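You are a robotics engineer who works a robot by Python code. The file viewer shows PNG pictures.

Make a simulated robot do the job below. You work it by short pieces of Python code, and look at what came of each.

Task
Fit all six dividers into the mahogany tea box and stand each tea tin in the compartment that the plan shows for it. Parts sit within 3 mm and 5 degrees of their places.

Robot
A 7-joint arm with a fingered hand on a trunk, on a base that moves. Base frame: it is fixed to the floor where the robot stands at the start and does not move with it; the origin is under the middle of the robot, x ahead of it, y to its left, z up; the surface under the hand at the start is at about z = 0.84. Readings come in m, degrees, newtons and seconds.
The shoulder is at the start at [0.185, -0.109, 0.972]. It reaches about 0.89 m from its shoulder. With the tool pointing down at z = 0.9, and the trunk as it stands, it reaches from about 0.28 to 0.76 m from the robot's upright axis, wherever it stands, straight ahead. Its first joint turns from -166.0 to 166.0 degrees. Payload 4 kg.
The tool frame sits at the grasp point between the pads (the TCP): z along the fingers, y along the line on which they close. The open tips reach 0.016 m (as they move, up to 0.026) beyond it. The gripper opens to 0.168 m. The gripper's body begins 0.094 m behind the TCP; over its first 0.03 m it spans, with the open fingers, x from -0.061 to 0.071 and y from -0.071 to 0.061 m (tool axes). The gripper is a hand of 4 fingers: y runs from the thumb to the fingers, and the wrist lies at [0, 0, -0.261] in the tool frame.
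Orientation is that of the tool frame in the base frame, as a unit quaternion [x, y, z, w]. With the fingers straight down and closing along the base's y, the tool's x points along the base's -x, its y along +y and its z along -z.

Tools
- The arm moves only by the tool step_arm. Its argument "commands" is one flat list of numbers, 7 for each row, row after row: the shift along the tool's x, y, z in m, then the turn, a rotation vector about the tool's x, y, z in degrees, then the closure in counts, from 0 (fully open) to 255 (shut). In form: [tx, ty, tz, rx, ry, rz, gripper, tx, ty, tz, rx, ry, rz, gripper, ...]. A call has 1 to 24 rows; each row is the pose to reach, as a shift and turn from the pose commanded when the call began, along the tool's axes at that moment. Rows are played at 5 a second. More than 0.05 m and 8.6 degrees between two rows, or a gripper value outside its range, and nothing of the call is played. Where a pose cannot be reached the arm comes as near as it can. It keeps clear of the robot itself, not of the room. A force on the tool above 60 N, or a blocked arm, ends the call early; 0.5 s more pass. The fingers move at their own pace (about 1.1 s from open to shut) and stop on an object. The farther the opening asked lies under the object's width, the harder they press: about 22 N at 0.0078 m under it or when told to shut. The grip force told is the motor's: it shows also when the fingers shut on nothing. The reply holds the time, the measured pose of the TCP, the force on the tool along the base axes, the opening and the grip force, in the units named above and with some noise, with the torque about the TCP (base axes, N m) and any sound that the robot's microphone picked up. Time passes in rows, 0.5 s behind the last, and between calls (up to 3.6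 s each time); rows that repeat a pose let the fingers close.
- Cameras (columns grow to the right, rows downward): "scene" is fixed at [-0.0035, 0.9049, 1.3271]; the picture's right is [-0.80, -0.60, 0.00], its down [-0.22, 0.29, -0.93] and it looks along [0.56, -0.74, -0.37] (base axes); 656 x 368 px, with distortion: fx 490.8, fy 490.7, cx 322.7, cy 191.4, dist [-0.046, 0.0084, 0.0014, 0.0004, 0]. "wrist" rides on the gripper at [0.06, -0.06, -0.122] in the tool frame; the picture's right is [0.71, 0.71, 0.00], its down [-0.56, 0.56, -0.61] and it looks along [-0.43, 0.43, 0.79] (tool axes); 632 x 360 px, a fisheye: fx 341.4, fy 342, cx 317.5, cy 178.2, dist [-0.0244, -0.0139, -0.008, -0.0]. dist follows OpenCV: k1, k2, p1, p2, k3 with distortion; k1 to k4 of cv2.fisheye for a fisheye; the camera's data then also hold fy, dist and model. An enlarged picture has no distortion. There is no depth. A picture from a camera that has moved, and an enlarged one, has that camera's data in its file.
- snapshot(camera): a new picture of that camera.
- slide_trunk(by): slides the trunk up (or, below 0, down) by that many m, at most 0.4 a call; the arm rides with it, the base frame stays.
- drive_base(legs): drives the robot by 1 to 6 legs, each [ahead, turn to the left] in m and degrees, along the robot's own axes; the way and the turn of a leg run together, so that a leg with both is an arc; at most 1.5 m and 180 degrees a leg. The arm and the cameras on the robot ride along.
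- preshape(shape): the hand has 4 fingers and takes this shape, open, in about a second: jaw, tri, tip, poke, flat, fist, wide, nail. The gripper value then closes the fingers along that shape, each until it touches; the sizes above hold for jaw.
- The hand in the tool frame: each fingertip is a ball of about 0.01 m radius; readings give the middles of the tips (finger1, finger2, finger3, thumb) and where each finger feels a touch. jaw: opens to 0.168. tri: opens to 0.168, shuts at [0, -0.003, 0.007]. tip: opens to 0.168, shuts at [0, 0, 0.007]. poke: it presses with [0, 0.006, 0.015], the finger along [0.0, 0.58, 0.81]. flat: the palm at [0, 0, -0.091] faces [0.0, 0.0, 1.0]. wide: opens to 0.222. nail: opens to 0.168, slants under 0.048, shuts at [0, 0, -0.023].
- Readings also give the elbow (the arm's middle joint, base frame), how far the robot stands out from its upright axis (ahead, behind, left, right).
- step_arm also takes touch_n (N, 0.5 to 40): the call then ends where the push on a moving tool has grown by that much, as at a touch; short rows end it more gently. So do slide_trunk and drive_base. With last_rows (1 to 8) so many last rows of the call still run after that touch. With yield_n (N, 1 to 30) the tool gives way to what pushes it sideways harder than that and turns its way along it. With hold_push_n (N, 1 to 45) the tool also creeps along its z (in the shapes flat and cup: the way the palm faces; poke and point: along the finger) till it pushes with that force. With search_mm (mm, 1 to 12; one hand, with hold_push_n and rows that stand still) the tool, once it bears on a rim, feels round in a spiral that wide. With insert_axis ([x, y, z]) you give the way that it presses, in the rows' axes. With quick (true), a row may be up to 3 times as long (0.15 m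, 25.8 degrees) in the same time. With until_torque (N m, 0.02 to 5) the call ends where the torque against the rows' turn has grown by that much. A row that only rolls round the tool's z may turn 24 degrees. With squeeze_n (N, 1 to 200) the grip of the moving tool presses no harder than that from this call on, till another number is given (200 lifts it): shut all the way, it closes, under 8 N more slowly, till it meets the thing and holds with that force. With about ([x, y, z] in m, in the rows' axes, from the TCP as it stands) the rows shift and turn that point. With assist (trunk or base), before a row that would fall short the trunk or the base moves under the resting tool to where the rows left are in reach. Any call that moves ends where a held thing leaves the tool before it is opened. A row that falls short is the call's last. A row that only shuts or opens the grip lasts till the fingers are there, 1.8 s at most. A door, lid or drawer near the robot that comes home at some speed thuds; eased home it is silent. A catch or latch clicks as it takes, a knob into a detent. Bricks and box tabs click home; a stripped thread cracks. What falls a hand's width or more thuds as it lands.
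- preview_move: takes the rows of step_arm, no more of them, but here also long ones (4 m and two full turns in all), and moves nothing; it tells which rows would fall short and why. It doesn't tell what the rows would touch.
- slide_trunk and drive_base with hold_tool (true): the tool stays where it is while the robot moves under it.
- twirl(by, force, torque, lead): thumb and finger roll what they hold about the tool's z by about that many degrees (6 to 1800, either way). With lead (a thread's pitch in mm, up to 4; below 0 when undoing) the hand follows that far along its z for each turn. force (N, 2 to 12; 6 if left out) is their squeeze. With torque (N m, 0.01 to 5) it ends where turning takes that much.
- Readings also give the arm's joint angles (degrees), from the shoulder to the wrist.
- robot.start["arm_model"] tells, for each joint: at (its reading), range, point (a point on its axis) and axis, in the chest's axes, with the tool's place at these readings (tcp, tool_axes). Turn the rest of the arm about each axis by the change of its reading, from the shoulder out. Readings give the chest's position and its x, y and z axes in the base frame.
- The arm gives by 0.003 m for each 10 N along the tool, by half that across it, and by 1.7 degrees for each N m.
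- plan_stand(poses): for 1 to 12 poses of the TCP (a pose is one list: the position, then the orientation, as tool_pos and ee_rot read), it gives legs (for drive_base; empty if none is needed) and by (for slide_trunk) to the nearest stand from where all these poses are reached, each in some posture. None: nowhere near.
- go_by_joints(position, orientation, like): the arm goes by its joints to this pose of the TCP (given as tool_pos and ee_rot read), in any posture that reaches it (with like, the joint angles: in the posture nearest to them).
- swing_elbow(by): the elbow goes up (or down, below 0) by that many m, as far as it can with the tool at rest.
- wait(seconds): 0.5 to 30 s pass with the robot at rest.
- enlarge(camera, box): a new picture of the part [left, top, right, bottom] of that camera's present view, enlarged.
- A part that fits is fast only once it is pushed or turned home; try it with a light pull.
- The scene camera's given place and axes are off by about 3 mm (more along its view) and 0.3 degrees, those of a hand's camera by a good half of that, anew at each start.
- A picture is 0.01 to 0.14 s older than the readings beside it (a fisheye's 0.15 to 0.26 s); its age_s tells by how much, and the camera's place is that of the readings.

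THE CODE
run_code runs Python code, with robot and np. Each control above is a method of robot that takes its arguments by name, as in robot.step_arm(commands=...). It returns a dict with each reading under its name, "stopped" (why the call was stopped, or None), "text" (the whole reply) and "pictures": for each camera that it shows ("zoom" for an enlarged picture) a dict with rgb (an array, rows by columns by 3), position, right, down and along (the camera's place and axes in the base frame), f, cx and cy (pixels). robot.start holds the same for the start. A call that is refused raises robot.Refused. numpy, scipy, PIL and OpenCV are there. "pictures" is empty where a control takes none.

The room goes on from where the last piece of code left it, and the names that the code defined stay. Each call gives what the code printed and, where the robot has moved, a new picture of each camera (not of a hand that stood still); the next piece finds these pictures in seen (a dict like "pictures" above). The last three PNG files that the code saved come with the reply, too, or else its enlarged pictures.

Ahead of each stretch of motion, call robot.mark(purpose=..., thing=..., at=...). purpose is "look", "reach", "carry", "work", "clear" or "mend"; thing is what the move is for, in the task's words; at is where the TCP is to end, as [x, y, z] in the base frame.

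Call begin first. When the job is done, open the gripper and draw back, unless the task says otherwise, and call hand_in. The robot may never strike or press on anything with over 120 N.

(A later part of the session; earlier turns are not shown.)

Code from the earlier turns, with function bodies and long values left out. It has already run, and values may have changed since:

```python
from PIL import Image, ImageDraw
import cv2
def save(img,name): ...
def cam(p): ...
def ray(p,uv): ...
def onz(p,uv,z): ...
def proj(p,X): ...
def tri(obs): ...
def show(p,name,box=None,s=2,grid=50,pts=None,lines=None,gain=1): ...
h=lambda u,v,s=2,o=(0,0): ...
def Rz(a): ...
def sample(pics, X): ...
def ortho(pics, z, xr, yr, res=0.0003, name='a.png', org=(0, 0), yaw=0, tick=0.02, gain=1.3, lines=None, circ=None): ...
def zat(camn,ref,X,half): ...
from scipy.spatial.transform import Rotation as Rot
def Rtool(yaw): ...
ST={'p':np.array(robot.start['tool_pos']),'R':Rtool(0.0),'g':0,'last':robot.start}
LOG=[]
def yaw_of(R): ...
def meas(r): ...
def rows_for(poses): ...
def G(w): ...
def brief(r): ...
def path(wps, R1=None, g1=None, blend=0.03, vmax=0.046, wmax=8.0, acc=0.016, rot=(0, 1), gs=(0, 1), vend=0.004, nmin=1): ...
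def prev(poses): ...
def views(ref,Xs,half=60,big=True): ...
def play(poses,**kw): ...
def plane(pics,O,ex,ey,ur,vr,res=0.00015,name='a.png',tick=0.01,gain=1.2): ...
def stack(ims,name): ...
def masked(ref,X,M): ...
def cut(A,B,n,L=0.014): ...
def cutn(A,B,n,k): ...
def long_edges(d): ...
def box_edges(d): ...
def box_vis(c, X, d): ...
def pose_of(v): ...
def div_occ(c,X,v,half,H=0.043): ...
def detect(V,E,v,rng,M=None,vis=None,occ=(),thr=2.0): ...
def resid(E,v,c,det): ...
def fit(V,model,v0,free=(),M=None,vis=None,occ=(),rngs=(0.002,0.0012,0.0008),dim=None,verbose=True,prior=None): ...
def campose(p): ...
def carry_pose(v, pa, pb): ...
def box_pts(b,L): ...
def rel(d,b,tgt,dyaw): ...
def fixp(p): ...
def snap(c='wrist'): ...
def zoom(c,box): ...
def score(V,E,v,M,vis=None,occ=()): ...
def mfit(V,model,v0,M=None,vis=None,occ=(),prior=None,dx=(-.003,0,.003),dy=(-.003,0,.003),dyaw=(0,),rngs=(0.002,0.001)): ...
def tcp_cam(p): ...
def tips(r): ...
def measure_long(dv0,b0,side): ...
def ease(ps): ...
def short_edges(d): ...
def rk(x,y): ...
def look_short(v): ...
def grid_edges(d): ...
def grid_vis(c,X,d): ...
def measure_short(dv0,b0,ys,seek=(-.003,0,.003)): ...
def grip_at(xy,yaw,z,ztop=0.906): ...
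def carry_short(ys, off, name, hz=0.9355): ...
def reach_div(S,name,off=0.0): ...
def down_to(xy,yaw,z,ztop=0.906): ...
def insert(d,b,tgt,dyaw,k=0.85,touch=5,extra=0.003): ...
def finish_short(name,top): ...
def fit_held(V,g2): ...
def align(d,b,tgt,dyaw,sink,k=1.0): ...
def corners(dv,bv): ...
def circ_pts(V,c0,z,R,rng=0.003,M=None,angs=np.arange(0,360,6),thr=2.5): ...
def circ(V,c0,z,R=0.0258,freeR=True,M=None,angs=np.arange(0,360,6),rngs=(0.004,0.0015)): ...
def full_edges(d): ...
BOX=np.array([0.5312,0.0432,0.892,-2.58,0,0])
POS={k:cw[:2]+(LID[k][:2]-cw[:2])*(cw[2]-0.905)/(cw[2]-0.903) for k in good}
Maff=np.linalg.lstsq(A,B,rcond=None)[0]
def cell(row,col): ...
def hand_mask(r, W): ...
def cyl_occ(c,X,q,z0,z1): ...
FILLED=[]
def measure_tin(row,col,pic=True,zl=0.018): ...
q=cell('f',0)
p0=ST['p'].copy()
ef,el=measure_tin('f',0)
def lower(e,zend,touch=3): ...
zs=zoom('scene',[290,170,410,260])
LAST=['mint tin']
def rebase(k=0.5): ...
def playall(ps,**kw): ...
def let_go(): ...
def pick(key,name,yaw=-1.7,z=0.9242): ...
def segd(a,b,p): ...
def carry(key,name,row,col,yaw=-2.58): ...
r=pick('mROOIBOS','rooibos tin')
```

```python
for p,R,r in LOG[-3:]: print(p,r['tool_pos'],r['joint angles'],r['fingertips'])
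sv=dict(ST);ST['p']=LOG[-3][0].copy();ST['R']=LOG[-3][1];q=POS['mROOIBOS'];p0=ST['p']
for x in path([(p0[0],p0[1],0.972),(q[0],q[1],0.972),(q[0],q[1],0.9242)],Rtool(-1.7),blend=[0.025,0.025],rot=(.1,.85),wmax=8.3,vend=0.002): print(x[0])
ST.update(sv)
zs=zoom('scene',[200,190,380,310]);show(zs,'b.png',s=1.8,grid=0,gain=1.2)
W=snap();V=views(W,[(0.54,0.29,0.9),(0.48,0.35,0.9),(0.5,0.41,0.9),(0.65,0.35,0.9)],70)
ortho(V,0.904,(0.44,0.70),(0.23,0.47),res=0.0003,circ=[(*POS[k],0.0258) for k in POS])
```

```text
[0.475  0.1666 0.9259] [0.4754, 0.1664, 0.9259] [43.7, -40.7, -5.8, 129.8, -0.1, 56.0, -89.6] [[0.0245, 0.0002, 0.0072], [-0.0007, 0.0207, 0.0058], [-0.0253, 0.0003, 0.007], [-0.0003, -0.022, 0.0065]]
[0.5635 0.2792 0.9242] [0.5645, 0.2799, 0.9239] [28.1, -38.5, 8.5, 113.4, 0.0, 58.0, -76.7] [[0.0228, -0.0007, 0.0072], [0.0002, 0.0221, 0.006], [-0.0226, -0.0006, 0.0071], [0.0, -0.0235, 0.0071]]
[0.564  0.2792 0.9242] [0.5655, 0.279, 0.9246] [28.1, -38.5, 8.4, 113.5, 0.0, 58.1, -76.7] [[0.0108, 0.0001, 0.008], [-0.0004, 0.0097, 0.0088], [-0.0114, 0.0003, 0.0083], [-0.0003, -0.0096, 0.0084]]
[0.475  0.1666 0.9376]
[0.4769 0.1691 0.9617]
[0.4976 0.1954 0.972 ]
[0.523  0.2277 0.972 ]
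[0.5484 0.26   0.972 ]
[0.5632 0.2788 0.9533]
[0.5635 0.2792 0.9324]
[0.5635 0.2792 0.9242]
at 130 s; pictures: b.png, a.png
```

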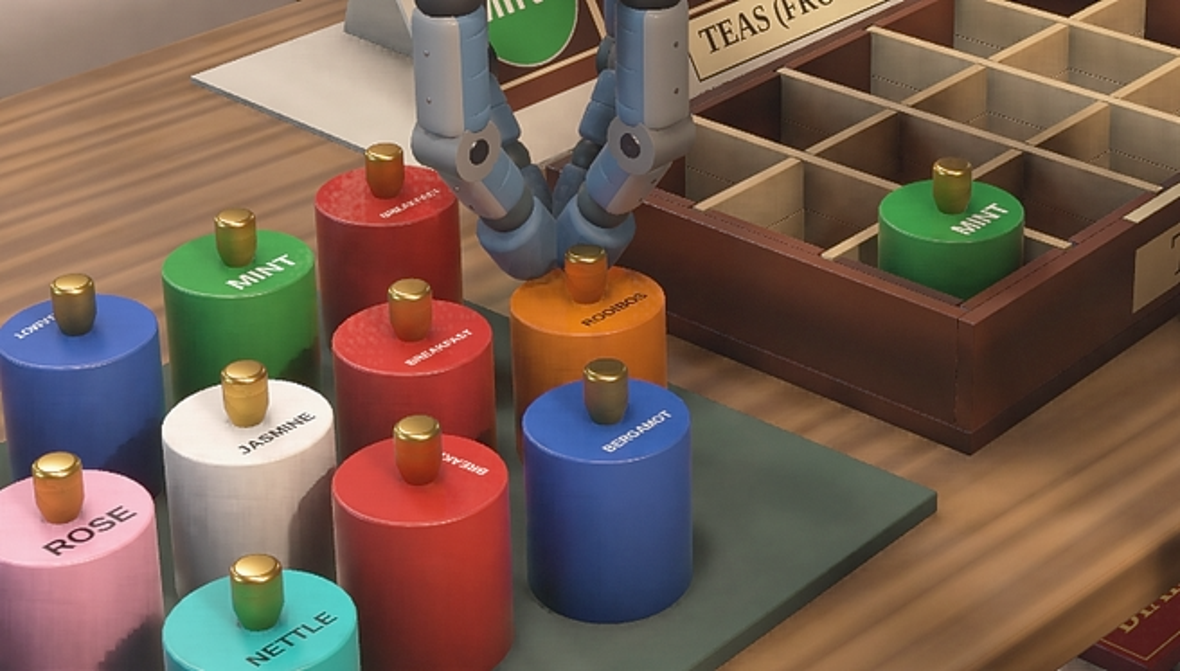

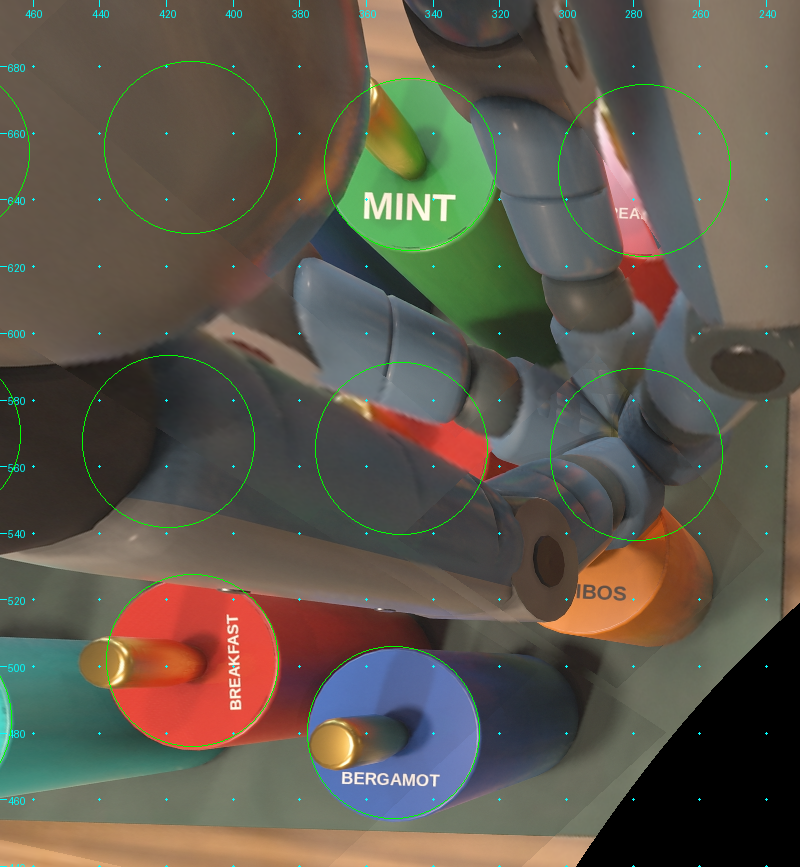

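```python
qn=np.r_[onz(zs,h(586,255,1.8),0.92)[:2],1]@Maff;print(qn)
POS['mROOIBOS']=qn
p0=ST['p'].copy()
robot.mark(purpose='mend',thing='rooibos tin',at=[qn[0],qn[1],0.9242])
ps=path([(p0[0],p0[1],0.958),(qn[0],qn[1],0.956)],g1=G(0.027),gs=(0.42,0.7),blend=0.008,vmax=0.02,acc=0.01)
r=play(ease(ps));tips(r);rebase()
def find_tin(key,pic=True):
    W=snap();tp,Rt=tcp_cam(W);M=hand_mask(ST['last'],W);q=POS[key]
    V=views(W,[(q[0],q[1],0.9)],70);c=circ(V,q,0.9042,R=0.0257,freeR=False,M=M,angs=np.arange(0,360,4))
    print('   lid',c,'vs',q,'lid-tcp',((c[0][:2]-tp[:2])*1e3).round(1))
    im=ortho(V,0.9042,(q[0]-.045,q[0]+.045),(q[1]-.045,q[1]+.045),res=0.0002,tick=0.01,circ=[(*c[0][:2],0.0257)],name='a.png' if pic else None)
    return c,tp,im
c,tp,_=find_tin('mROOIBOS')
```

```text
[0.5353 0.2975]
t 132.2 pos [0.5358 0.2982 0.9554] yaw -1.95 tilt [-0.   -0.11] F [-0.6, -0.4, 0.4] T [0.01, 0.02, 0.03] w 0.0262 gf 0.0 stop: None
   | joints allow a turn about the tool's z of: [270.0, -100.0]
   tips [[0.0223, 0.0004, 0.0076], [-0.0002, 0.022, 0.0064], [-0.023, 0.0, 0.007], [0.0001, -0.0225, 0.007]]
   residual [ 0.7  0.3 -0.2]
   lid (array([0.5348, 0.2945, 0.0257]), 39, 45) vs [0.5353 0.2975] lid-tcp [-1.3 -2.8]
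at 132 s; pictures: scene, wrist, a.png
```

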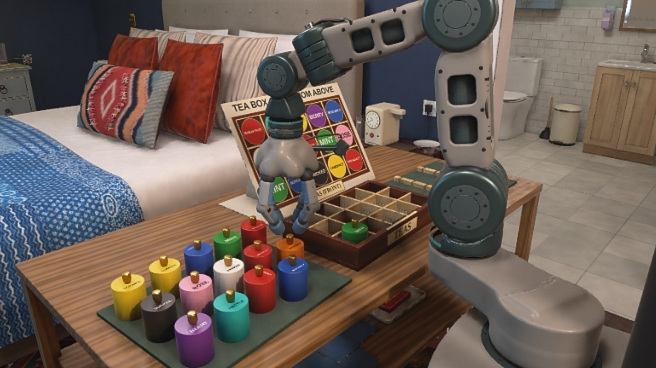

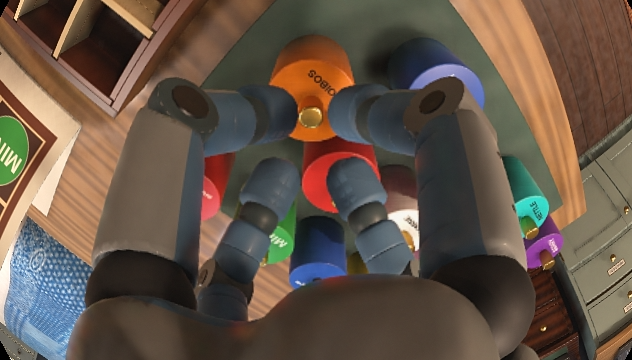

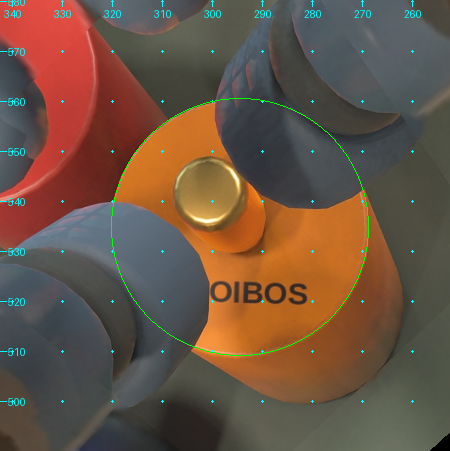

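```python
def take(c,tp,z=0.9242):
    xy=ST['p'][:2]+c[0][:2]-tp[:2]
    ps=path([(xy[0],xy[1],0.945),(xy[0],xy[1],z)],blend=0.004,vmax=0.014,acc=0.01,vend=0.002)
    r=play(ps);assert not r['stopped']
    r=play([(ST['p'],ST['R'],255)]);tips(r)
    return r
r=take(c,tp)
show(zoom('wrist',[230,40,410,220]),'a.png',s=1.0,grid=0)
zs=zoom('scene',[255,205,325,275]);show(zs,'b.png',s=1.2,grid=0,gain=1.2)
```

```text
t 133.4 pos [0.5349 0.2965 0.9246] yaw -1.95 tilt [-0.   -0.11] F [-0.2, 0.5, 0.5] T [0.03, 0.04, 0.02] w 0.0262 gf 0.0 stop: None
   | touch: [-, [0.0021, 0.0228, 0.0183], [-0.0236, 0.0001, 0.0178], -]
   | joints allow a turn about the tool's z of: [270.0, -100.0]
t 134.6 pos [0.5349 0.2964 0.9244] yaw -1.95 tilt [-0.   -0.11] F [-0.9, -0.8, 0.8] T [0.03, -0.02, -0.02] w 0.0118 gf 10.1 stop: None
   | mean force: [0.1, 0.11, 0.92]
   | touch: [[0.0071, 0.0, 0.0042], [0.0003, 0.007, 0.0073], [-0.0059, -0.0009, 0.0058], [0.0006, -0.007, 0.0062]]
   | joints allow a turn about the tool's z of: [270.0, -100.0]
   tips [[0.0141, 0.0003, 0.0033], [-0.0003, 0.0129, 0.0061], [-0.0136, 0.0001, 0.0056], [0.0001, -0.0143, 0.0061]]
at 135 s; pictures: scene, wrist, a.png, b.png
```

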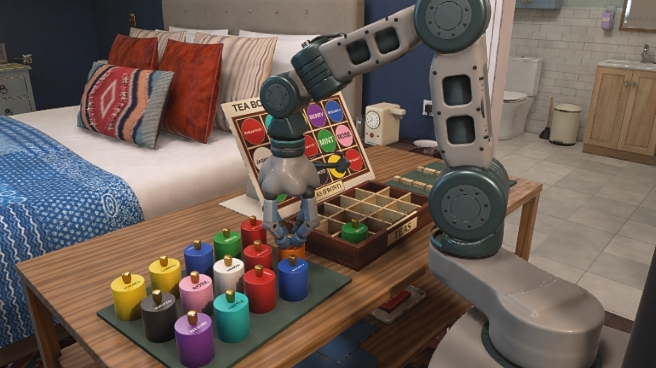

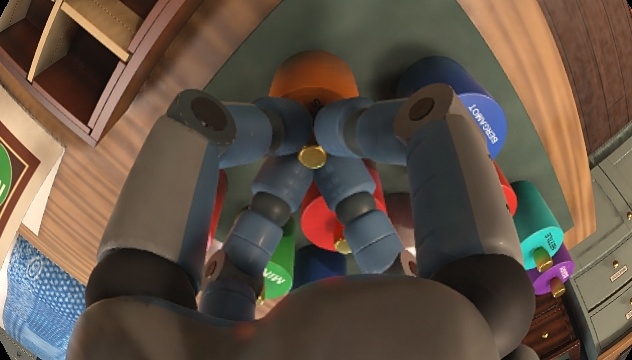

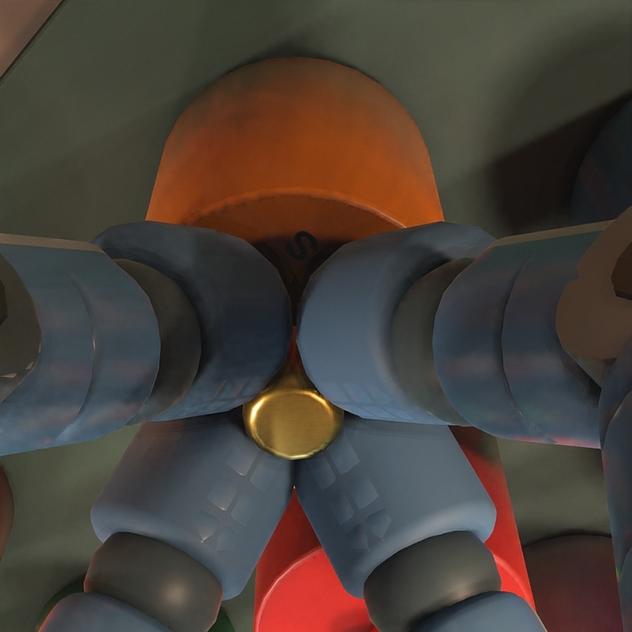

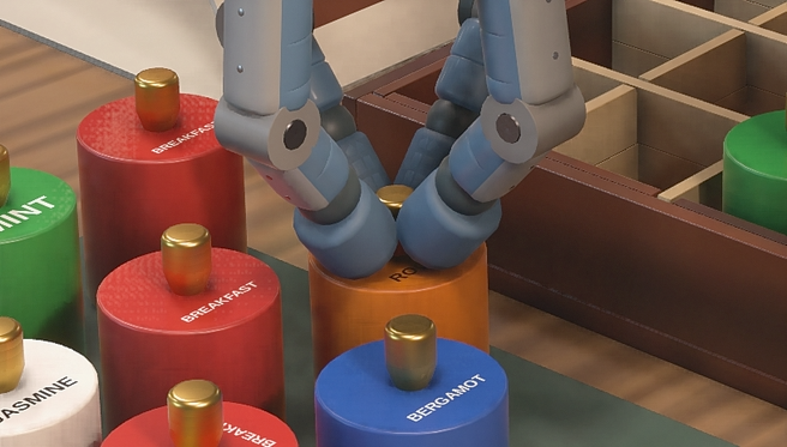

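```python
def carry(key,name,row,col,yaw=-2.58):
    q=cell(row,col);p0=ST['p'].copy();del POS[key];LAST[0]=name
    robot.mark(purpose='carry',thing=name,at=[q[0],q[1],0.928])
    r=playall(ease(path([(p0[0],p0[1],1.02),(q[0],q[1],1.011)],Rtool(yaw),blend=0.026,rot=(.2,.97),acc=0.012,wmax=8.3,vmax=0.042)));tips(r)
    assert not r['stopped'];rebase()
carry('mROOIBOS','rooibos tin','m',1,yaw=-3.2)
ef,el=measure_tin('m',1,zl=0.0188)
```

```text
t 137.5 pos [0.5344 0.1055 1.0108] yaw -3.21 tilt [0.12 0.11] F [0.6, 1.3, -0.3] T [-0.02, -0.01, -0.02] w 0.0124 gf 15.2 stop: None
   | touch: [[0.0074, 0.0001, 0.0042], [0.0004, 0.0066, 0.0073], [-0.006, -0.0009, 0.0059], [0.001, -0.0072, 0.0058]]
   | joints allow a turn about the tool's z of: [290.0, -80.0]
   tips [[0.0141, 0.0003, 0.0033], [-0.0003, 0.0129, 0.0061], [-0.0136, 0.0001, 0.0056], [0.0001, -0.0143, 0.0061]]
   residual [0.5 0.4 0.3]
fit [ 0.5317  0.0423  0.8919 -2.6595  0.0444  0.1861] n 80 inl 77 mad 0.042 sd [0.04 0.04 0.11 0.02 0.05 0.03] {}
tcp-cell [-0.1  0.3] lid-cell [-0.3  0.8] (17, 19) foot-cell [-2.4 -0.1] (44, 47) gap 44.5
at 137 s; pictures: scene, wrist, a.png
```

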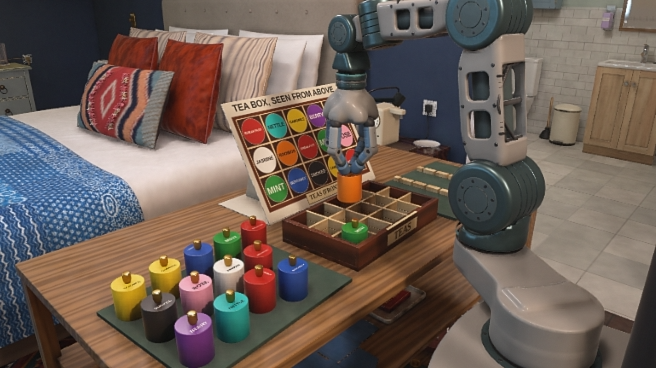

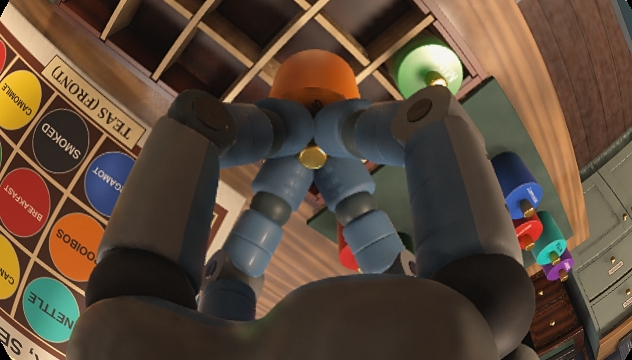

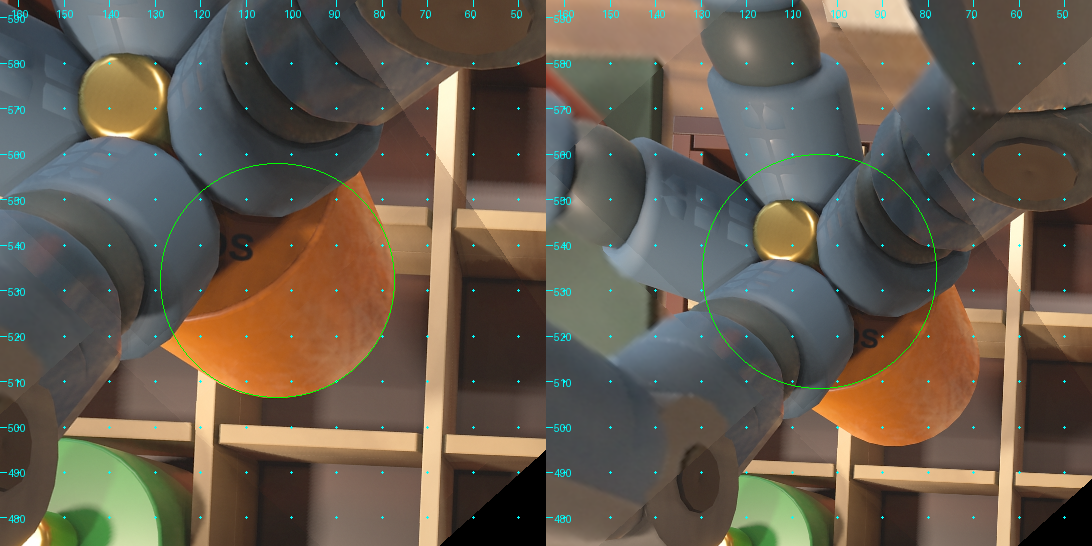

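```python
def lower(ef,el,zend=0.924,touch=3,k=0.7):
    d=(el-ef)*k                                   # lid's offset from the foot that is taken out by tilting
    D=Rot.from_rotvec(np.array([d[1],-d[0],0])/0.0565).as_matrix()
    p0=ST['p'].copy();p1=p0.copy();p1[:2]+=-ef-d*0.0753/0.0565;R0=ST['R'];rv=Rot.from_matrix(D).as_rotvec()
    zs=np.linspace(p0[2],zend,int(np.ceil((p0[2]-zend)/0.005))+1)[1:];ps=[]
    for i,z in enumerate(zs):
        f=min(1,(i+1)/3);ps.append((np.r_[(p0+(p1-p0)*f)[:2],z],Rot.from_rotvec(rv*f).as_matrix()@R0,255))
    return play(ps,touch_n=touch)
r=lower(ef,el);tips(r);print(ST['p'])
assert ST['p'][2]<0.931
FILLED.append(('m',1))
def reach(key,name,yaw=-1.7):
    q=POS[key];p0=ST['p'].copy()
    robot.mark(purpose='reach',thing=name,at=[q[0],q[1],0.9255])
    r=playall(ease(path([(p0[0],p0[1],0.972),(q[0],q[1],0.957)],Rtool(yaw),blend=0.022,rot=(.12,.97),wmax=8.3,acc=0.012,vmax=0.042)))
    assert not r['stopped'];rebase()
    return find_tin(key)
let_go()
c,tp,_=reach('bBREAKFAST','breakfast tin')
```

```text
t 141.9 pos [0.5327 0.1043 0.9252] yaw -3.09 tilt [ 0.53 -1.5 ] F [0.0, -1.1, 0.3] T [-0.02, 0.0, -0.03] w 0.0124 gf 15.4 stop: stopped in row 18: the force on the tool changed by as much as was asked; the commanded pose now lies on the row's line, as far along as the tool got
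   | touch: [[0.0069, -0.0004, 0.0044], [0.0, 0.0066, 0.0069], [-0.007, -0.0006, 0.0051], [0.0016, -0.0072, 0.0069]]
   | joints allow a turn about the tool's z of: [290.0, -80.0]
   | stopped in row 18: the force on the tool changed by as much as was asked; the commanded pose now lies on the row's line, as far along as the tool got
   tips [[0.0141, 0.0003, 0.0033], [-0.0003, 0.0129, 0.0061], [-0.0136, 0.0001, 0.0056], [0.0001, -0.0143, 0.0061]]
[0.5346 0.1036 0.9252]
t 143.2 pos [0.5327 0.1042 0.9253] yaw -3.09 tilt [ 0.66 -1.16] F [0.0, -1.9, 1.3] T [-0.02, 0.0, 0.02] w 0.0307 gf 10.3 stop: None
   | mean force: [-0.1, 0.32, 0.95]
   | touch: [-, -, -, [0.0014, -0.0244, 0.0168]]
   | joints allow a turn about the tool's z of: [290.0, -80.0]
t 146.0 pos [0.6481 0.2763 0.9568] yaw -1.72 tilt [0. 0.] F [0.5, -1.0, 0.5] T [0.0, 0.04, 0.0] w 0.0263 gf 0.1 stop: None
   | joints allow a turn about the tool's z of: [270.0, -90.0]
   residual [-0.3 -0.8  0.2]
   lid (array([0.6491, 0.2764, 0.0257]), 34, 44) vs [0.6488 0.2768] lid-tcp [0.1 0.7]
at 146 s; pictures: scene, wrist, a.png
```

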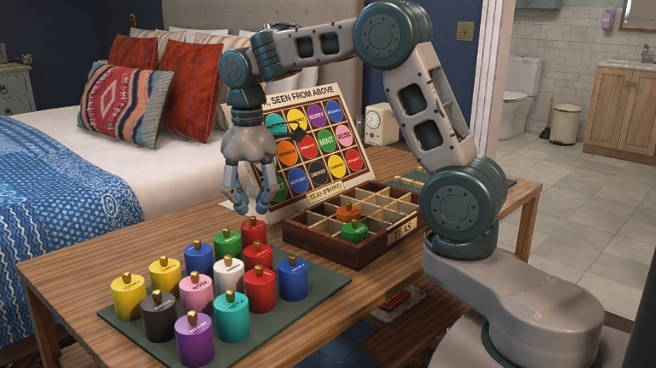

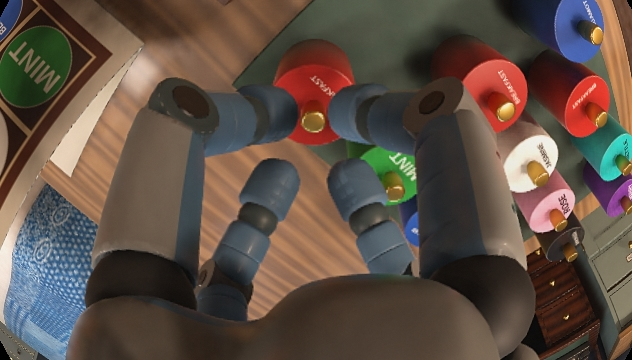

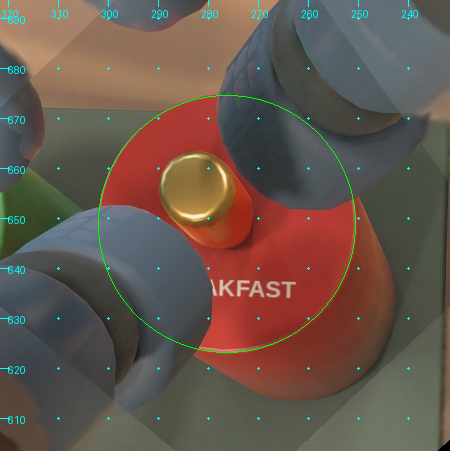

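```python
ZL=0.0145
def check_placed(W,b,M,keys,held=None):
    out={}
    for k in keys:
        qc=box_pts(b,[({'b':1,'m':0,'f':-1}[k[0]]*0.061,0.122-0.061*k[1],ZL)])[0];uv=proj(W,qc)[0]
        if not(30<uv[0]<600 and 15<uv[1]<300) or masked(W,qc[None],M)[0]: continue
        if held is not None and cyl_occ(cam(W)[0],qc[None],held[:2],held[2]-0.076,held[2]-0.017)[0]: continue
        c=circ(views(W,[qc],55),qc,qc[2],R=0.0257,freeR=False,M=M,angs=np.arange(0,360,4))
        if c and c[1]>25: out[k]=((Rz(-b[3])[:2,:2]@(c[0][:2]-qc[:2]))*1e3).round(1),c[1]
    print('   placed, mm off:',out)
def measure_tin(row,col,zl=0.0195,name='a.png'):
    W=snap();tp,Rt=tcp_cam(W);M=hand_mask(ST['last'],W);c=cam(W)[0];q=cell(row,col)
    V=views(W,[tp+[0,0,-zl],tp+[-.02,-.02,-.075]]+[np.r_[q+d,0.892] for d in([.05,-.05],[-.05,.04],[-.04,-.04],[.03,-.1],[.07,.05])],60)
    occ=[lambda c,X:cyl_occ(c,X,tp[:2],tp[2]-0.076,tp[2]-0.017)]+[(lambda c,X,k=k:cyl_occ(c,X,cell(*k),0.88,0.91)) for k in FILLED]
    b=mfit(V,full_edges,BOX,M=M,vis=grid_vis,occ=occ,prior=[0,0,0.1,3,3,3],dx=(-.002,0,.002),dy=(-.002,0,.002))
    qc=box_pts(b,[({'b':1,'m':0,'f':-1}[row]*0.061,0.122-0.061*col,0)])[0]
    if np.linalg.norm(qc[:2]-q)>0.003: print('BOX FIT DOUBTFUL',qc[:2]-q)
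    a0=np.degrees(np.arctan2(*(c[:2]-tp[:2])[::-1]))
    lid=circ(V,tp,tp[2]-zl,R=0.0258,freeR=False,M=M,angs=np.arange(0,360,4))
    ft=circ(V,tp,tp[2]-zl-0.0565,R=0.0257,freeR=False,M=M,angs=a0+np.arange(-70,71,3))
    fr=circ(V,ft[0],tp[2]-zl-0.0565,R=0.0257,freeR=True,M=M,angs=a0+np.arange(-80,81,3),rngs=(0.001,))
    print('tcp-cell',((tp[:2]-qc[:2])*1e3).round(1),'lid-cell',((lid[0][:2]-qc[:2])*1e3).round(1),lid[1:],'foot-cell',((ft[0][:2]-qc[:2])*1e3).round(1),ft[1:],'free R %.2f'%(fr[0][2]*1e3),'gap %.1f'%((tp[2]-zl-0.0565-qc[2])*1e3))
    check_placed(W,b,M,FILLED,tp)
    ortho(V,tp[2]-zl-0.0565,(q[0]-.06,q[0]+.06),(q[1]-.06,q[1]+.06),res=0.0003,name=name,circ=[(*ft[0][:2],0.0257)],tick=0.02)
    return ft[0][:2]-qc[:2],lid[0][:2]-qc[:2],tp[:2]-qc[:2],(ft[1],lid[1],np.linalg.norm(qc[:2]-q))
r=take(c,tp,0.9255)
assert r['grip_width']>0.008
carry('bBREAKFAST','breakfast tin','b',0)
ef,el,et,ok=measure_tin('b',0)
```

```text
t 147.1 pos [0.649  0.2755 0.9255] yaw -1.72 tilt [0. 0.] F [0.8, 0.4, -0.1] T [0.03, 0.0, -0.02] w 0.0263 gf 0.1 stop: None
   | joints allow a turn about the tool's z of: [270.0, -90.0]
t 148.5 pos [0.6488 0.2755 0.9254] yaw -1.72 tilt [0. 0.] F [0.2, 0.2, 0.5] T [0.03, 0.01, -0.01] w 0.01 gf 10.9 stop: None
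   | mean force: [0.0, 0.09, 0.22]
   | touch: [[0.0062, -0.0005, 0.0072], [0.0001, 0.0068, 0.0069], [-0.0072, 0.0013, 0.0058], [0.0002, -0.0064, 0.0058]]
   | joints allow a turn about the tool's z of: [270.0, -90.0]
   tips [[0.0123, 0.0007, 0.0066], [-0.0004, 0.0139, 0.0063], [-0.0144, 0.0002, 0.0052], [0.0, -0.0135, 0.006]]
t 150.7 pos [0.5971 0.1636 1.0114] yaw -2.63 tilt [-0.23  0.12] F [-0.8, -0.2, -0.8] T [0.0, 0.03, -0.03] w 0.0096 gf 14.7 stop: None
   | touch: [[0.0058, 0.0009, 0.0069], [0.0001, 0.0067, 0.0072], [-0.0081, 0.0014, 0.0063], [-0.0017, -0.007, 0.0062]]
   | joints allow a turn about the tool's z of: [280.0, -80.0]
   tips [[0.0123, 0.0007, 0.0066], [-0.0004, 0.0139, 0.0063], [-0.0144, 0.0002, 0.0052], [0.0, -0.0135, 0.006]]
   residual [-0.7  0.5  0.3]
fit [ 0.5307  0.0431  0.8913 -2.5866 -0.0029  0.3178] n 57 inl 43 mad 0.074 sd [0.06 0.05 0.18 0.03 0.03 0.03] {}
tcp-cell [-0.3 -0.2] lid-cell [0.1 1.1] (17, 17) foot-cell [-0.7 -0.2] (47, 47) free R 26.07 gap 44.3
   placed, mm off: {}
at 151 s; pictures: scene, wrist, a.png
```

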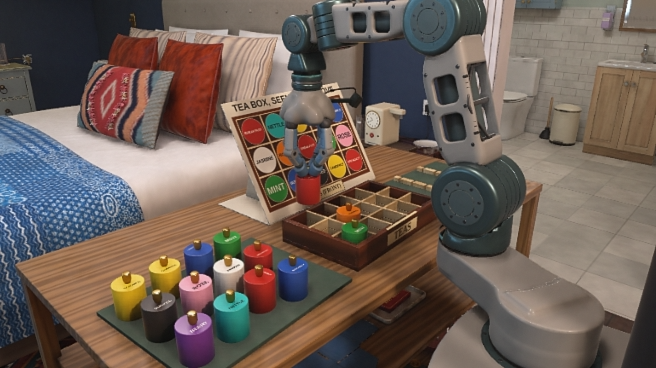

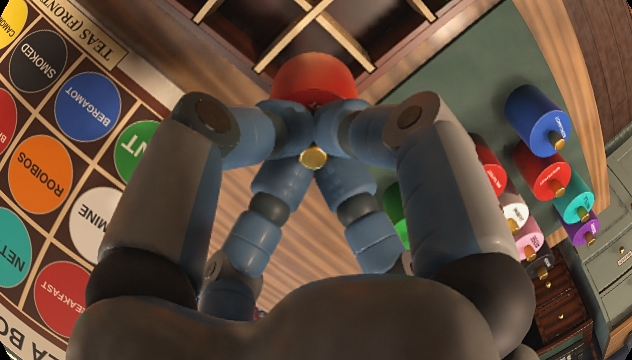

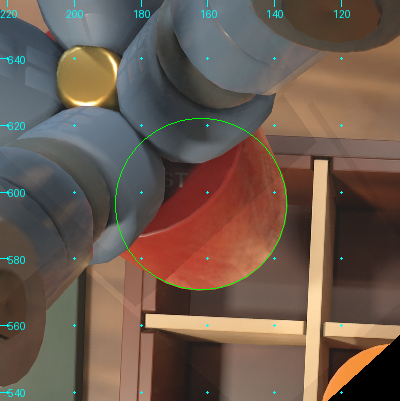

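```python
def knob_off():
    import re
    m=re.search(r'touch: (.*)',ST['last']['text']);T=[np.array(eval(s)) for s in re.findall(r'\[[^\[\]]*\]',m.group(1))] if m else []
    F=np.array(ST['last']['fingertips']);return (ST['R']@np.r_[(F[0,0]+F[2,0])/2,(F[1,1]+F[3,1])/2,0])[:2]
def set_in(k):
    assert ok[0]>25 and ok[2]<0.003 and np.linalg.norm(ef)<0.006
    e=ef+0.0002;top=et+knob_off();lean=top-e;print('   lean mm',(lean*1e3).round(1))
    r=lower(e,e+lean*0.0565/0.07,zend=0.9235,k=0.8 if np.linalg.norm(lean)>0.0017 else 0)
    print('   set at',ST['p']);assert ST['p'][2]<0.931
    FILLED.append(k);let_go()
def fetch(key,name,k,y0=-1.7,y1=-2.58):
    global ef,el,et,ok
    c,tp,_=reach(key,name,y0)
    assert c[1]>20 and np.linalg.norm(c[0][:2]-tp[:2])<0.005
    r=take(c,tp,0.9255)
    assert r['grip_width']>0.007 and r['grip_force']>5
    carry(key,name,*k,yaw=y1)
    assert ST['last']['grip_width']>0.007
    ef,el,et,ok=measure_tin(*k)
set_in(('b',0))
fetch('fBERGAMOT','bergamot tin',('f',1))
```

```text
lean mm [ 1.3 -0. ]
t 155.1 pos [0.5975 0.1624 0.9276] yaw -2.63 tilt [-0.23  0.12] F [0.5, 0.0, -1.0] T [0.01, 0.05, -0.01] w 0.0097 gf 14.9 stop: stopped in row 18: the force on the tool changed by as much as was asked; the commanded pose now lies on the row's line, as far along as the tool got
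   | touch: [[0.0066, 0.0007, 0.0066], [0.0004, 0.0087, 0.0058], [-0.0066, 0.0, 0.0061], [-0.0012, -0.0057, 0.0065]]
   | joints allow a turn about the tool's z of: [280.0, -80.0]
   | stopped in row 18: the force on the tool changed by as much as was asked; the commanded pose now lies on the row's line, as far along as the tool got
   set at [0.5978 0.1626 0.9276]
t 156.1 pos [0.5974 0.1624 0.9275] yaw -2.64 tilt [-0.23  0.01] F [-0.5, -0.1, 0.1] T [0.0, -0.02, 0.02] w 0.0282 gf 0.0 stop: None
   | mean force: [0.01, -0.36, -0.3]
   | joints allow a turn about the tool's z of: [280.0, -80.0]
t 158.4 pos [0.4803 0.3534 0.9571] yaw -1.95 tilt [0. 0.] F [0.0, 0.6, 0.3] T [0.01, 0.0, -0.02] w 0.0282 gf 0.1 stop: None
   | joints allow a turn about the tool's z of: [260.0, -110.0]
   residual [0.3 0.8 0.4]
   lid (array([0.4803, 0.352 , 0.0257]), 30, 45) vs [0.4804 0.3519] lid-tcp [-0.7 -0. ]
t 159.6 pos [0.4806 0.3522 0.9252] yaw -1.95 tilt [0. 0.] F [-0.2, 0.4, -0.2] T [-0.01, -0.02, 0.0] w 0.0282 gf 0.0 stop: None
   | joints allow a turn about the tool's z of: [260.0, -110.0]
t 160.9 pos [0.4805 0.3521 0.9249] yaw -1.95 tilt [0. 0.] F [-0.4, 0.5, 0.7] T [-0.02, 0.02, 0.0] w 0.0115 gf 10.8 stop: None
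   | mean force: [0.05, 0.02, 0.42]
   | touch: [[0.006, -0.0014, 0.0061], [-0.0001, 0.006, 0.0062], [-0.0076, -0.0014, 0.0062], [-0.0013, -0.0076, 0.0062]]
   | joints allow a turn about the tool's z of: [260.0, -110.0]
   tips [[0.0134, -0.0001, 0.0058], [-0.0003, 0.013, 0.0062], [-0.0139, -0.0005, 0.0063], [-0.0005, -0.0141, 0.0065]]
t 163.7 pos [0.4726 0.1062 1.0101] yaw -2.64 tilt [0.23 0.11] F [-0.3, -0.5, -1.0] T [-0.01, 0.02, 0.0] w 0.0119 gf 15.1 stop: None
   | touch: [[0.0057, -0.0016, 0.006], [-0.0006, 0.0059, 0.0061], [-0.0081, -0.0014, 0.0055], [-0.0007, -0.0077, 0.0055]]
   | joints allow a turn about the tool's z of: [300.0, -80.0]
   tips [[0.0134, -0.0001, 0.0058], [-0.0003, 0.013, 0.0062], [-0.0139, -0.0005, 0.0063], [-0.0005, -0.0141, 0.0065]]
   residual [-0.6 -1.3 -1.2]
fit [ 0.5302  0.0413  0.8907 -2.5578 -0.0151  0.0652] n 105 inl 104 mad 0.018 sd [0.05 0.03 0.09 0.02 0.03 0.04] {}
tcp-cell [ 0.3 -0. ] lid-cell [1.5 0.1] (16, 17) foot-cell [ 0.5 -0.3] (47, 47) free R 26.22 gap 42.8
   placed, mm off: {}
at 164 s; pictures: scene, wrist, a.png
```

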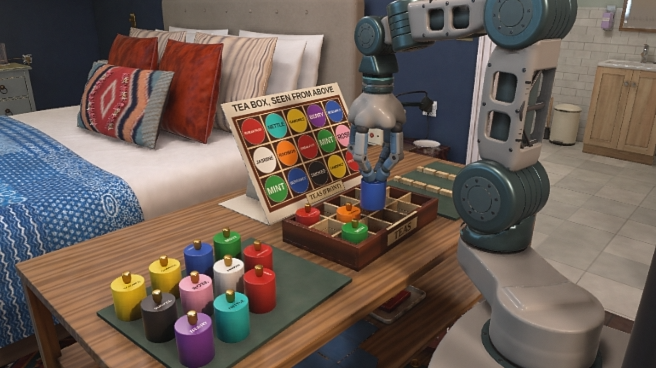

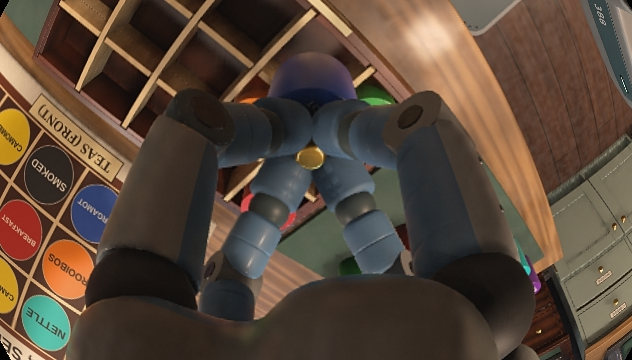

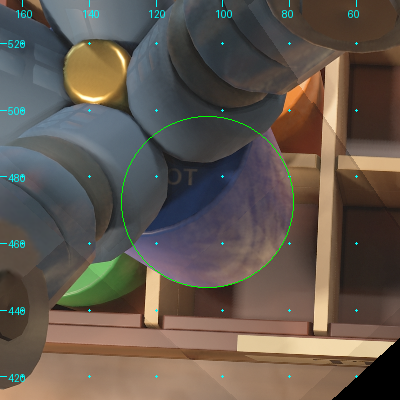

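```python
set_in(('f',1))
fetch('mBREAKFAST','breakfast tin',('m',2))
```

```text
lean mm [-0.2 -0.5]
t 168.1 pos [0.472  0.1054 0.9249] yaw -2.64 tilt [0.12 0.11] F [0.9, -0.3, 0.7] T [0.01, 0.01, 0.02] w 0.0125 gf 14.4 stop: stopped in row 18: the force on the tool changed by as much as was asked; the commanded pose now lies on the row's line, as far along as the tool got
   | touch: [[0.0056, -0.0016, 0.0058], [-0.0012, 0.0064, 0.0062], [-0.0078, -0.0015, 0.0061], [-0.0018, -0.0078, 0.0059]]
   | joints allow a turn about the tool's z of: [300.0, -80.0]
   | stopped in row 18: the force on the tool changed by as much as was asked; the commanded pose now lies on the row's line, as far along as the tool got
   set at [0.472  0.1063 0.9249]
t 169.1 pos [0.472  0.1054 0.9249] yaw -2.64 tilt [0.12 0.11] F [0.5, 0.3, 0.7] T [0.02, 0.0, 0.01] w 0.0288 gf 0.0 stop: None
   | mean force: [-0.08, 0.02, 0.68]
   | joints allow a turn about the tool's z of: [300.0, -80.0]
t 171.6 pos [0.5665 0.351  0.9575] yaw -1.72 tilt [-0.   -0.11] F [-0.5, 0.4, 0.0] T [0.06, 0.0, -0.02] w 0.0291 gf 0.1 stop: None
   | joints allow a turn about the tool's z of: [260.0, -110.0]
   residual [0.6 1.4 0.5]
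   lid (array([0.5655, 0.3505, 0.0257]), 37, 45) vs [0.5656 0.3495] lid-tcp [-0.4 -0.2]
t 172.7 pos [0.5674 0.3498 0.9267] yaw -1.72 tilt [-0.   -0.11] F [0.4, -0.1, 0.7] T [0.04, 0.03, -0.03] w 0.0291 gf 0.1 stop: None
   | joints allow a turn about the tool's z of: [260.0, -110.0]
t 174.0 pos [0.567  0.3503 0.926 ] yaw -1.72 tilt [-0.   -0.11] F [-0.3, 0.1, 0.8] T [-0.01, 0.0, 0.0] w 0.0112 gf 14.5 stop: None
   | mean force: [-0.15, -0.35, 0.14]
   | touch: [[0.0068, -0.0011, 0.0068], [0.0008, 0.0059, 0.0063], [-0.0073, -0.0011, 0.0069], [-0.0005, -0.0077, 0.0071]]
   | joints allow a turn about the tool's z of: [260.0, -110.0]
   tips [[0.0144, -0.0005, 0.0073], [-0.0004, 0.0139, 0.006], [-0.0148, -0.0009, 0.0068], [-0.0009, -0.0149, 0.0065]]
t 177.5 pos [0.5318 0.0432 1.0114] yaw -2.64 tilt [-0.11  0.  ] F [-1.0, 0.0, -0.3] T [0.03, 0.01, -0.03] w 0.0115 gf 14.7 stop: None
   | touch: [[0.0063, -0.0008, 0.0066], [0.0009, 0.0062, 0.0061], [-0.0068, -0.001, 0.0062], [0.0004, -0.0081, 0.0067]]
   | joints allow a turn about the tool's z of: [300.0, -70.0]
   tips [[0.0126, -0.0005, 0.006], [-0.001, 0.0119, 0.0061], [-0.0125, 0.0006, 0.0065], [0.0009, -0.0136, 0.0065]]
   residual [-0.3 -0.4  0.2]
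fit [ 0.5307  0.0428  0.8908 -2.6142 -0.004   0.0129] n 76 inl 74 mad 0.032 sd [0.04 0.03 0.1  0.02 0.03 0.03] {}
tcp-cell [-0.6 -0.5] lid-cell [-0.8 -1.1] (17, 17) foot-cell [-1.2 -0.8] (47, 47) free R 25.88 gap 44.2
   placed, mm off: {}
at 178 s; pictures: scene, wrist, a.png
```

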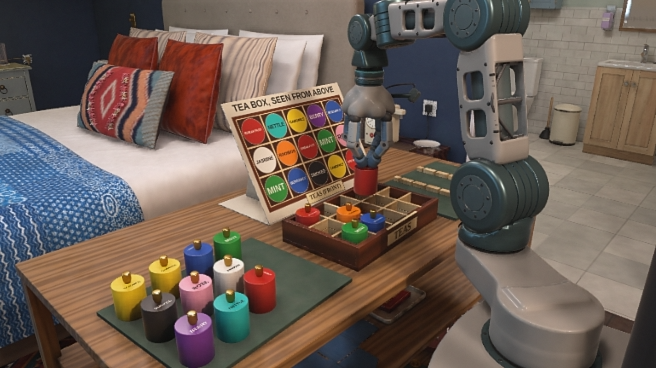

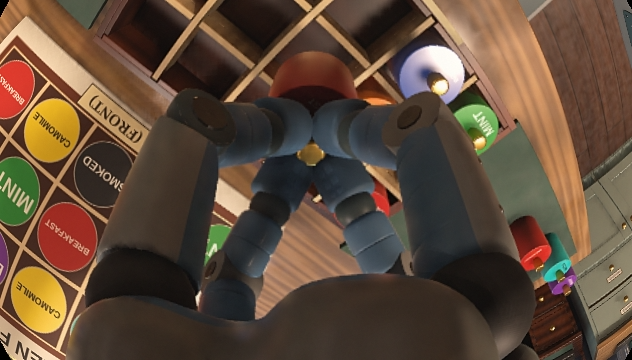

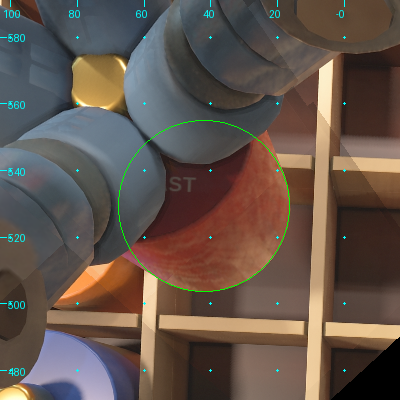

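```python
set_in(('m',2))
fetch('bMINT','mint tin',('m',3))
```

```text
lean mm [ 0.3 -0.7]
t 181.8 pos [0.5309 0.0444 0.9294] yaw -2.64 tilt [-0.11  0.  ] F [-1.1, -0.9, -0.4] T [0.02, 0.02, 0.0] w 0.0113 gf 15.0 stop: stopped in row 18: the force on the tool changed by as much as was asked; the commanded pose now lies on the row's line, as far along as the tool got
   | touch: [[0.0065, -0.0007, 0.006], [0.0005, 0.0061, 0.0063], [-0.0067, -0.0008, 0.0061], [0.0001, -0.0074, 0.006]]
   | joints allow a turn about the tool's z of: [300.0, -70.0]
   | stopped in row 18: the force on the tool changed by as much as was asked; the commanded pose now lies on the row's line, as far along as the tool got
   set at [0.5321 0.0436 0.9294]
t 182.9 pos [0.5307 0.0445 0.9292] yaw -2.64 tilt [-0.11  0.  ] F [-0.3, 0.9, 0.5] T [0.0, 0.01, -0.01] w 0.0272 gf 0.1 stop: None
   | mean force: [0.19, -0.29, 0.36]
   | joints allow a turn about the tool's z of: [300.0, -70.0]
t 185.9 pos [0.6505 0.3472 0.9559] yaw -1.60 tilt [-0.23  0.  ] F [0.4, 1.1, 0.6] T [-0.04, -0.02, 0.01] w 0.0269 gf 0.1 stop: None
   | joints allow a turn about the tool's z of: [260.0, -100.0]
   residual [-0.5  0.1 -1.2]
   lid (array([0.6492, 0.3466, 0.0257]), 35, 43) vs [0.6507 0.3469] lid-tcp [-0.7 -0.2]
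t 186.9 pos [0.65   0.3464 0.9254] yaw -1.60 tilt [-0.11  0.  ] F [-0.1, -0.3, -0.1] T [-0.02, 0.0, -0.04] w 0.0269 gf 0.0 stop: None
   | joints allow a turn about the tool's z of: [260.0, -100.0]
t 188.2 pos [0.6498 0.3465 0.9255] yaw -1.60 tilt [-0.11  0.  ] F [-0.2, -0.3, -1.0] T [0.01, 0.02, -0.02] w 0.0068 gf 14.7 stop: None
   | mean force: [0.03, -0.19, 0.34]
   | touch: [[0.0061, 0.0003, 0.007], [-0.0009, 0.0084, 0.0064], [-0.0069, 0.0006, 0.0066], [-0.001, -0.0062, 0.0073]]
   | joints allow a turn about the tool's z of: [260.0, -100.0]
   tips [[0.0131, -0.0002, 0.0065], [0.0, 0.0154, 0.0066], [-0.0134, 0.0002, 0.007], [-0.0003, -0.0122, 0.0057]]
Traceback (most recent call last):
  File "code74", line 3, in <module>
    fetch('bMINT','mint tin',('m',3))
    ~~~~~^^^^^^^^^^^^^^^^^^^^^^^^^^^^
  File "code72", line 17, in fetch
    assert r['grip_width']>0.007 and r['grip_force']>5
           ^^^^^^^^^^^^^^^^^^^^^^^^^^^^^^^^^^^^^^^^^^^
AssertionError
at 188 s; pictures: scene, wrist, a.png
```

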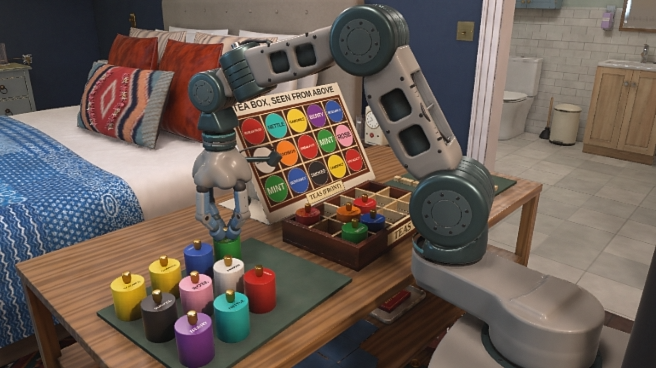

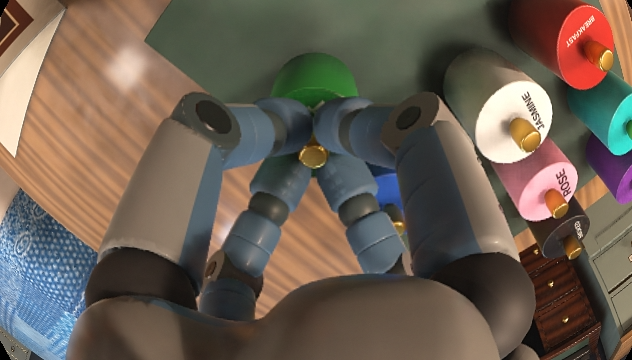

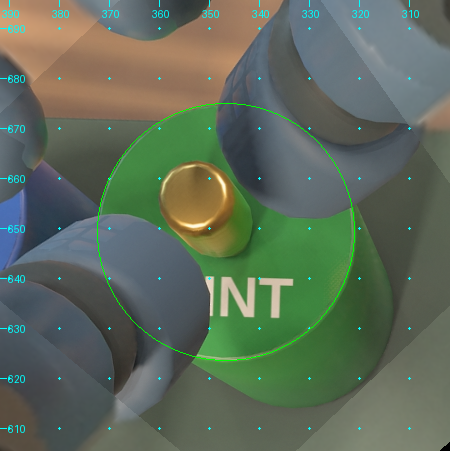

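```python
import re
def ntouch():
    m=re.search(r'touch: (.*)',ST['last']['text']);T=[np.array(eval(s)) for s in re.findall(r'\[[^\[\]]*\]',m.group(1))] if m else []
    return sum(np.hypot(*t[:2])<0.011 for t in T)
def fetch(key,name,k,y0=-1.7,y1=-2.58):
    global ef,el,et,ok
    c,tp,_=reach(key,name,y0)
    assert c[1]>20 and np.linalg.norm(c[0][:2]-tp[:2])<0.005
    r=take(c,tp,0.9253)
    assert ntouch()>=3 and r['grip_force']>5
    carry(key,name,*k,yaw=y1)
    assert ntouch()>=3
    ef,el,et,ok=measure_tin(*k)
assert ntouch()==4
carry('bMINT','mint tin','m',3)
ef,el,et,ok=measure_tin('m',3)
```

```text
t 191.7 pos [ 0.529  -0.0174  1.0111] yaw -2.64 tilt [-0.23  0.01] F [0.4, 0.1, -1.1] T [0.02, 0.03, -0.04] w 0.0073 gf 14.9 stop: None
   | touch: [[0.0054, 0.0011, 0.0072], [-0.0016, 0.0081, 0.0065], [-0.0076, 0.0014, 0.0067], [-0.0004, -0.006, 0.0067]]
   | joints allow a turn about the tool's z of: [360.0, -60.0]
   tips [[0.0131, -0.0002, 0.0065], [-0.0001, 0.0147, 0.0074], [-0.0134, 0.0002, 0.007], [-0.0003, -0.0122, 0.0057]]
   residual [ 0.2 -0.4  0.4]
fit [ 0.5314  0.0419  0.8929 -2.6312 -0.0266  0.0248] n 77 inl 68 mad 0.031 sd [0.04 0.02 0.08 0.02 0.03 0.03] {}
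tcp-cell [-0.3  0.3] lid-cell [0.3 1.9] (17, 18) foot-cell [-1.2  0.8] (46, 47) free R 26.02 gap 42.8
   placed, mm off: {}
at 192 s; pictures: scene, wrist, a.png
```

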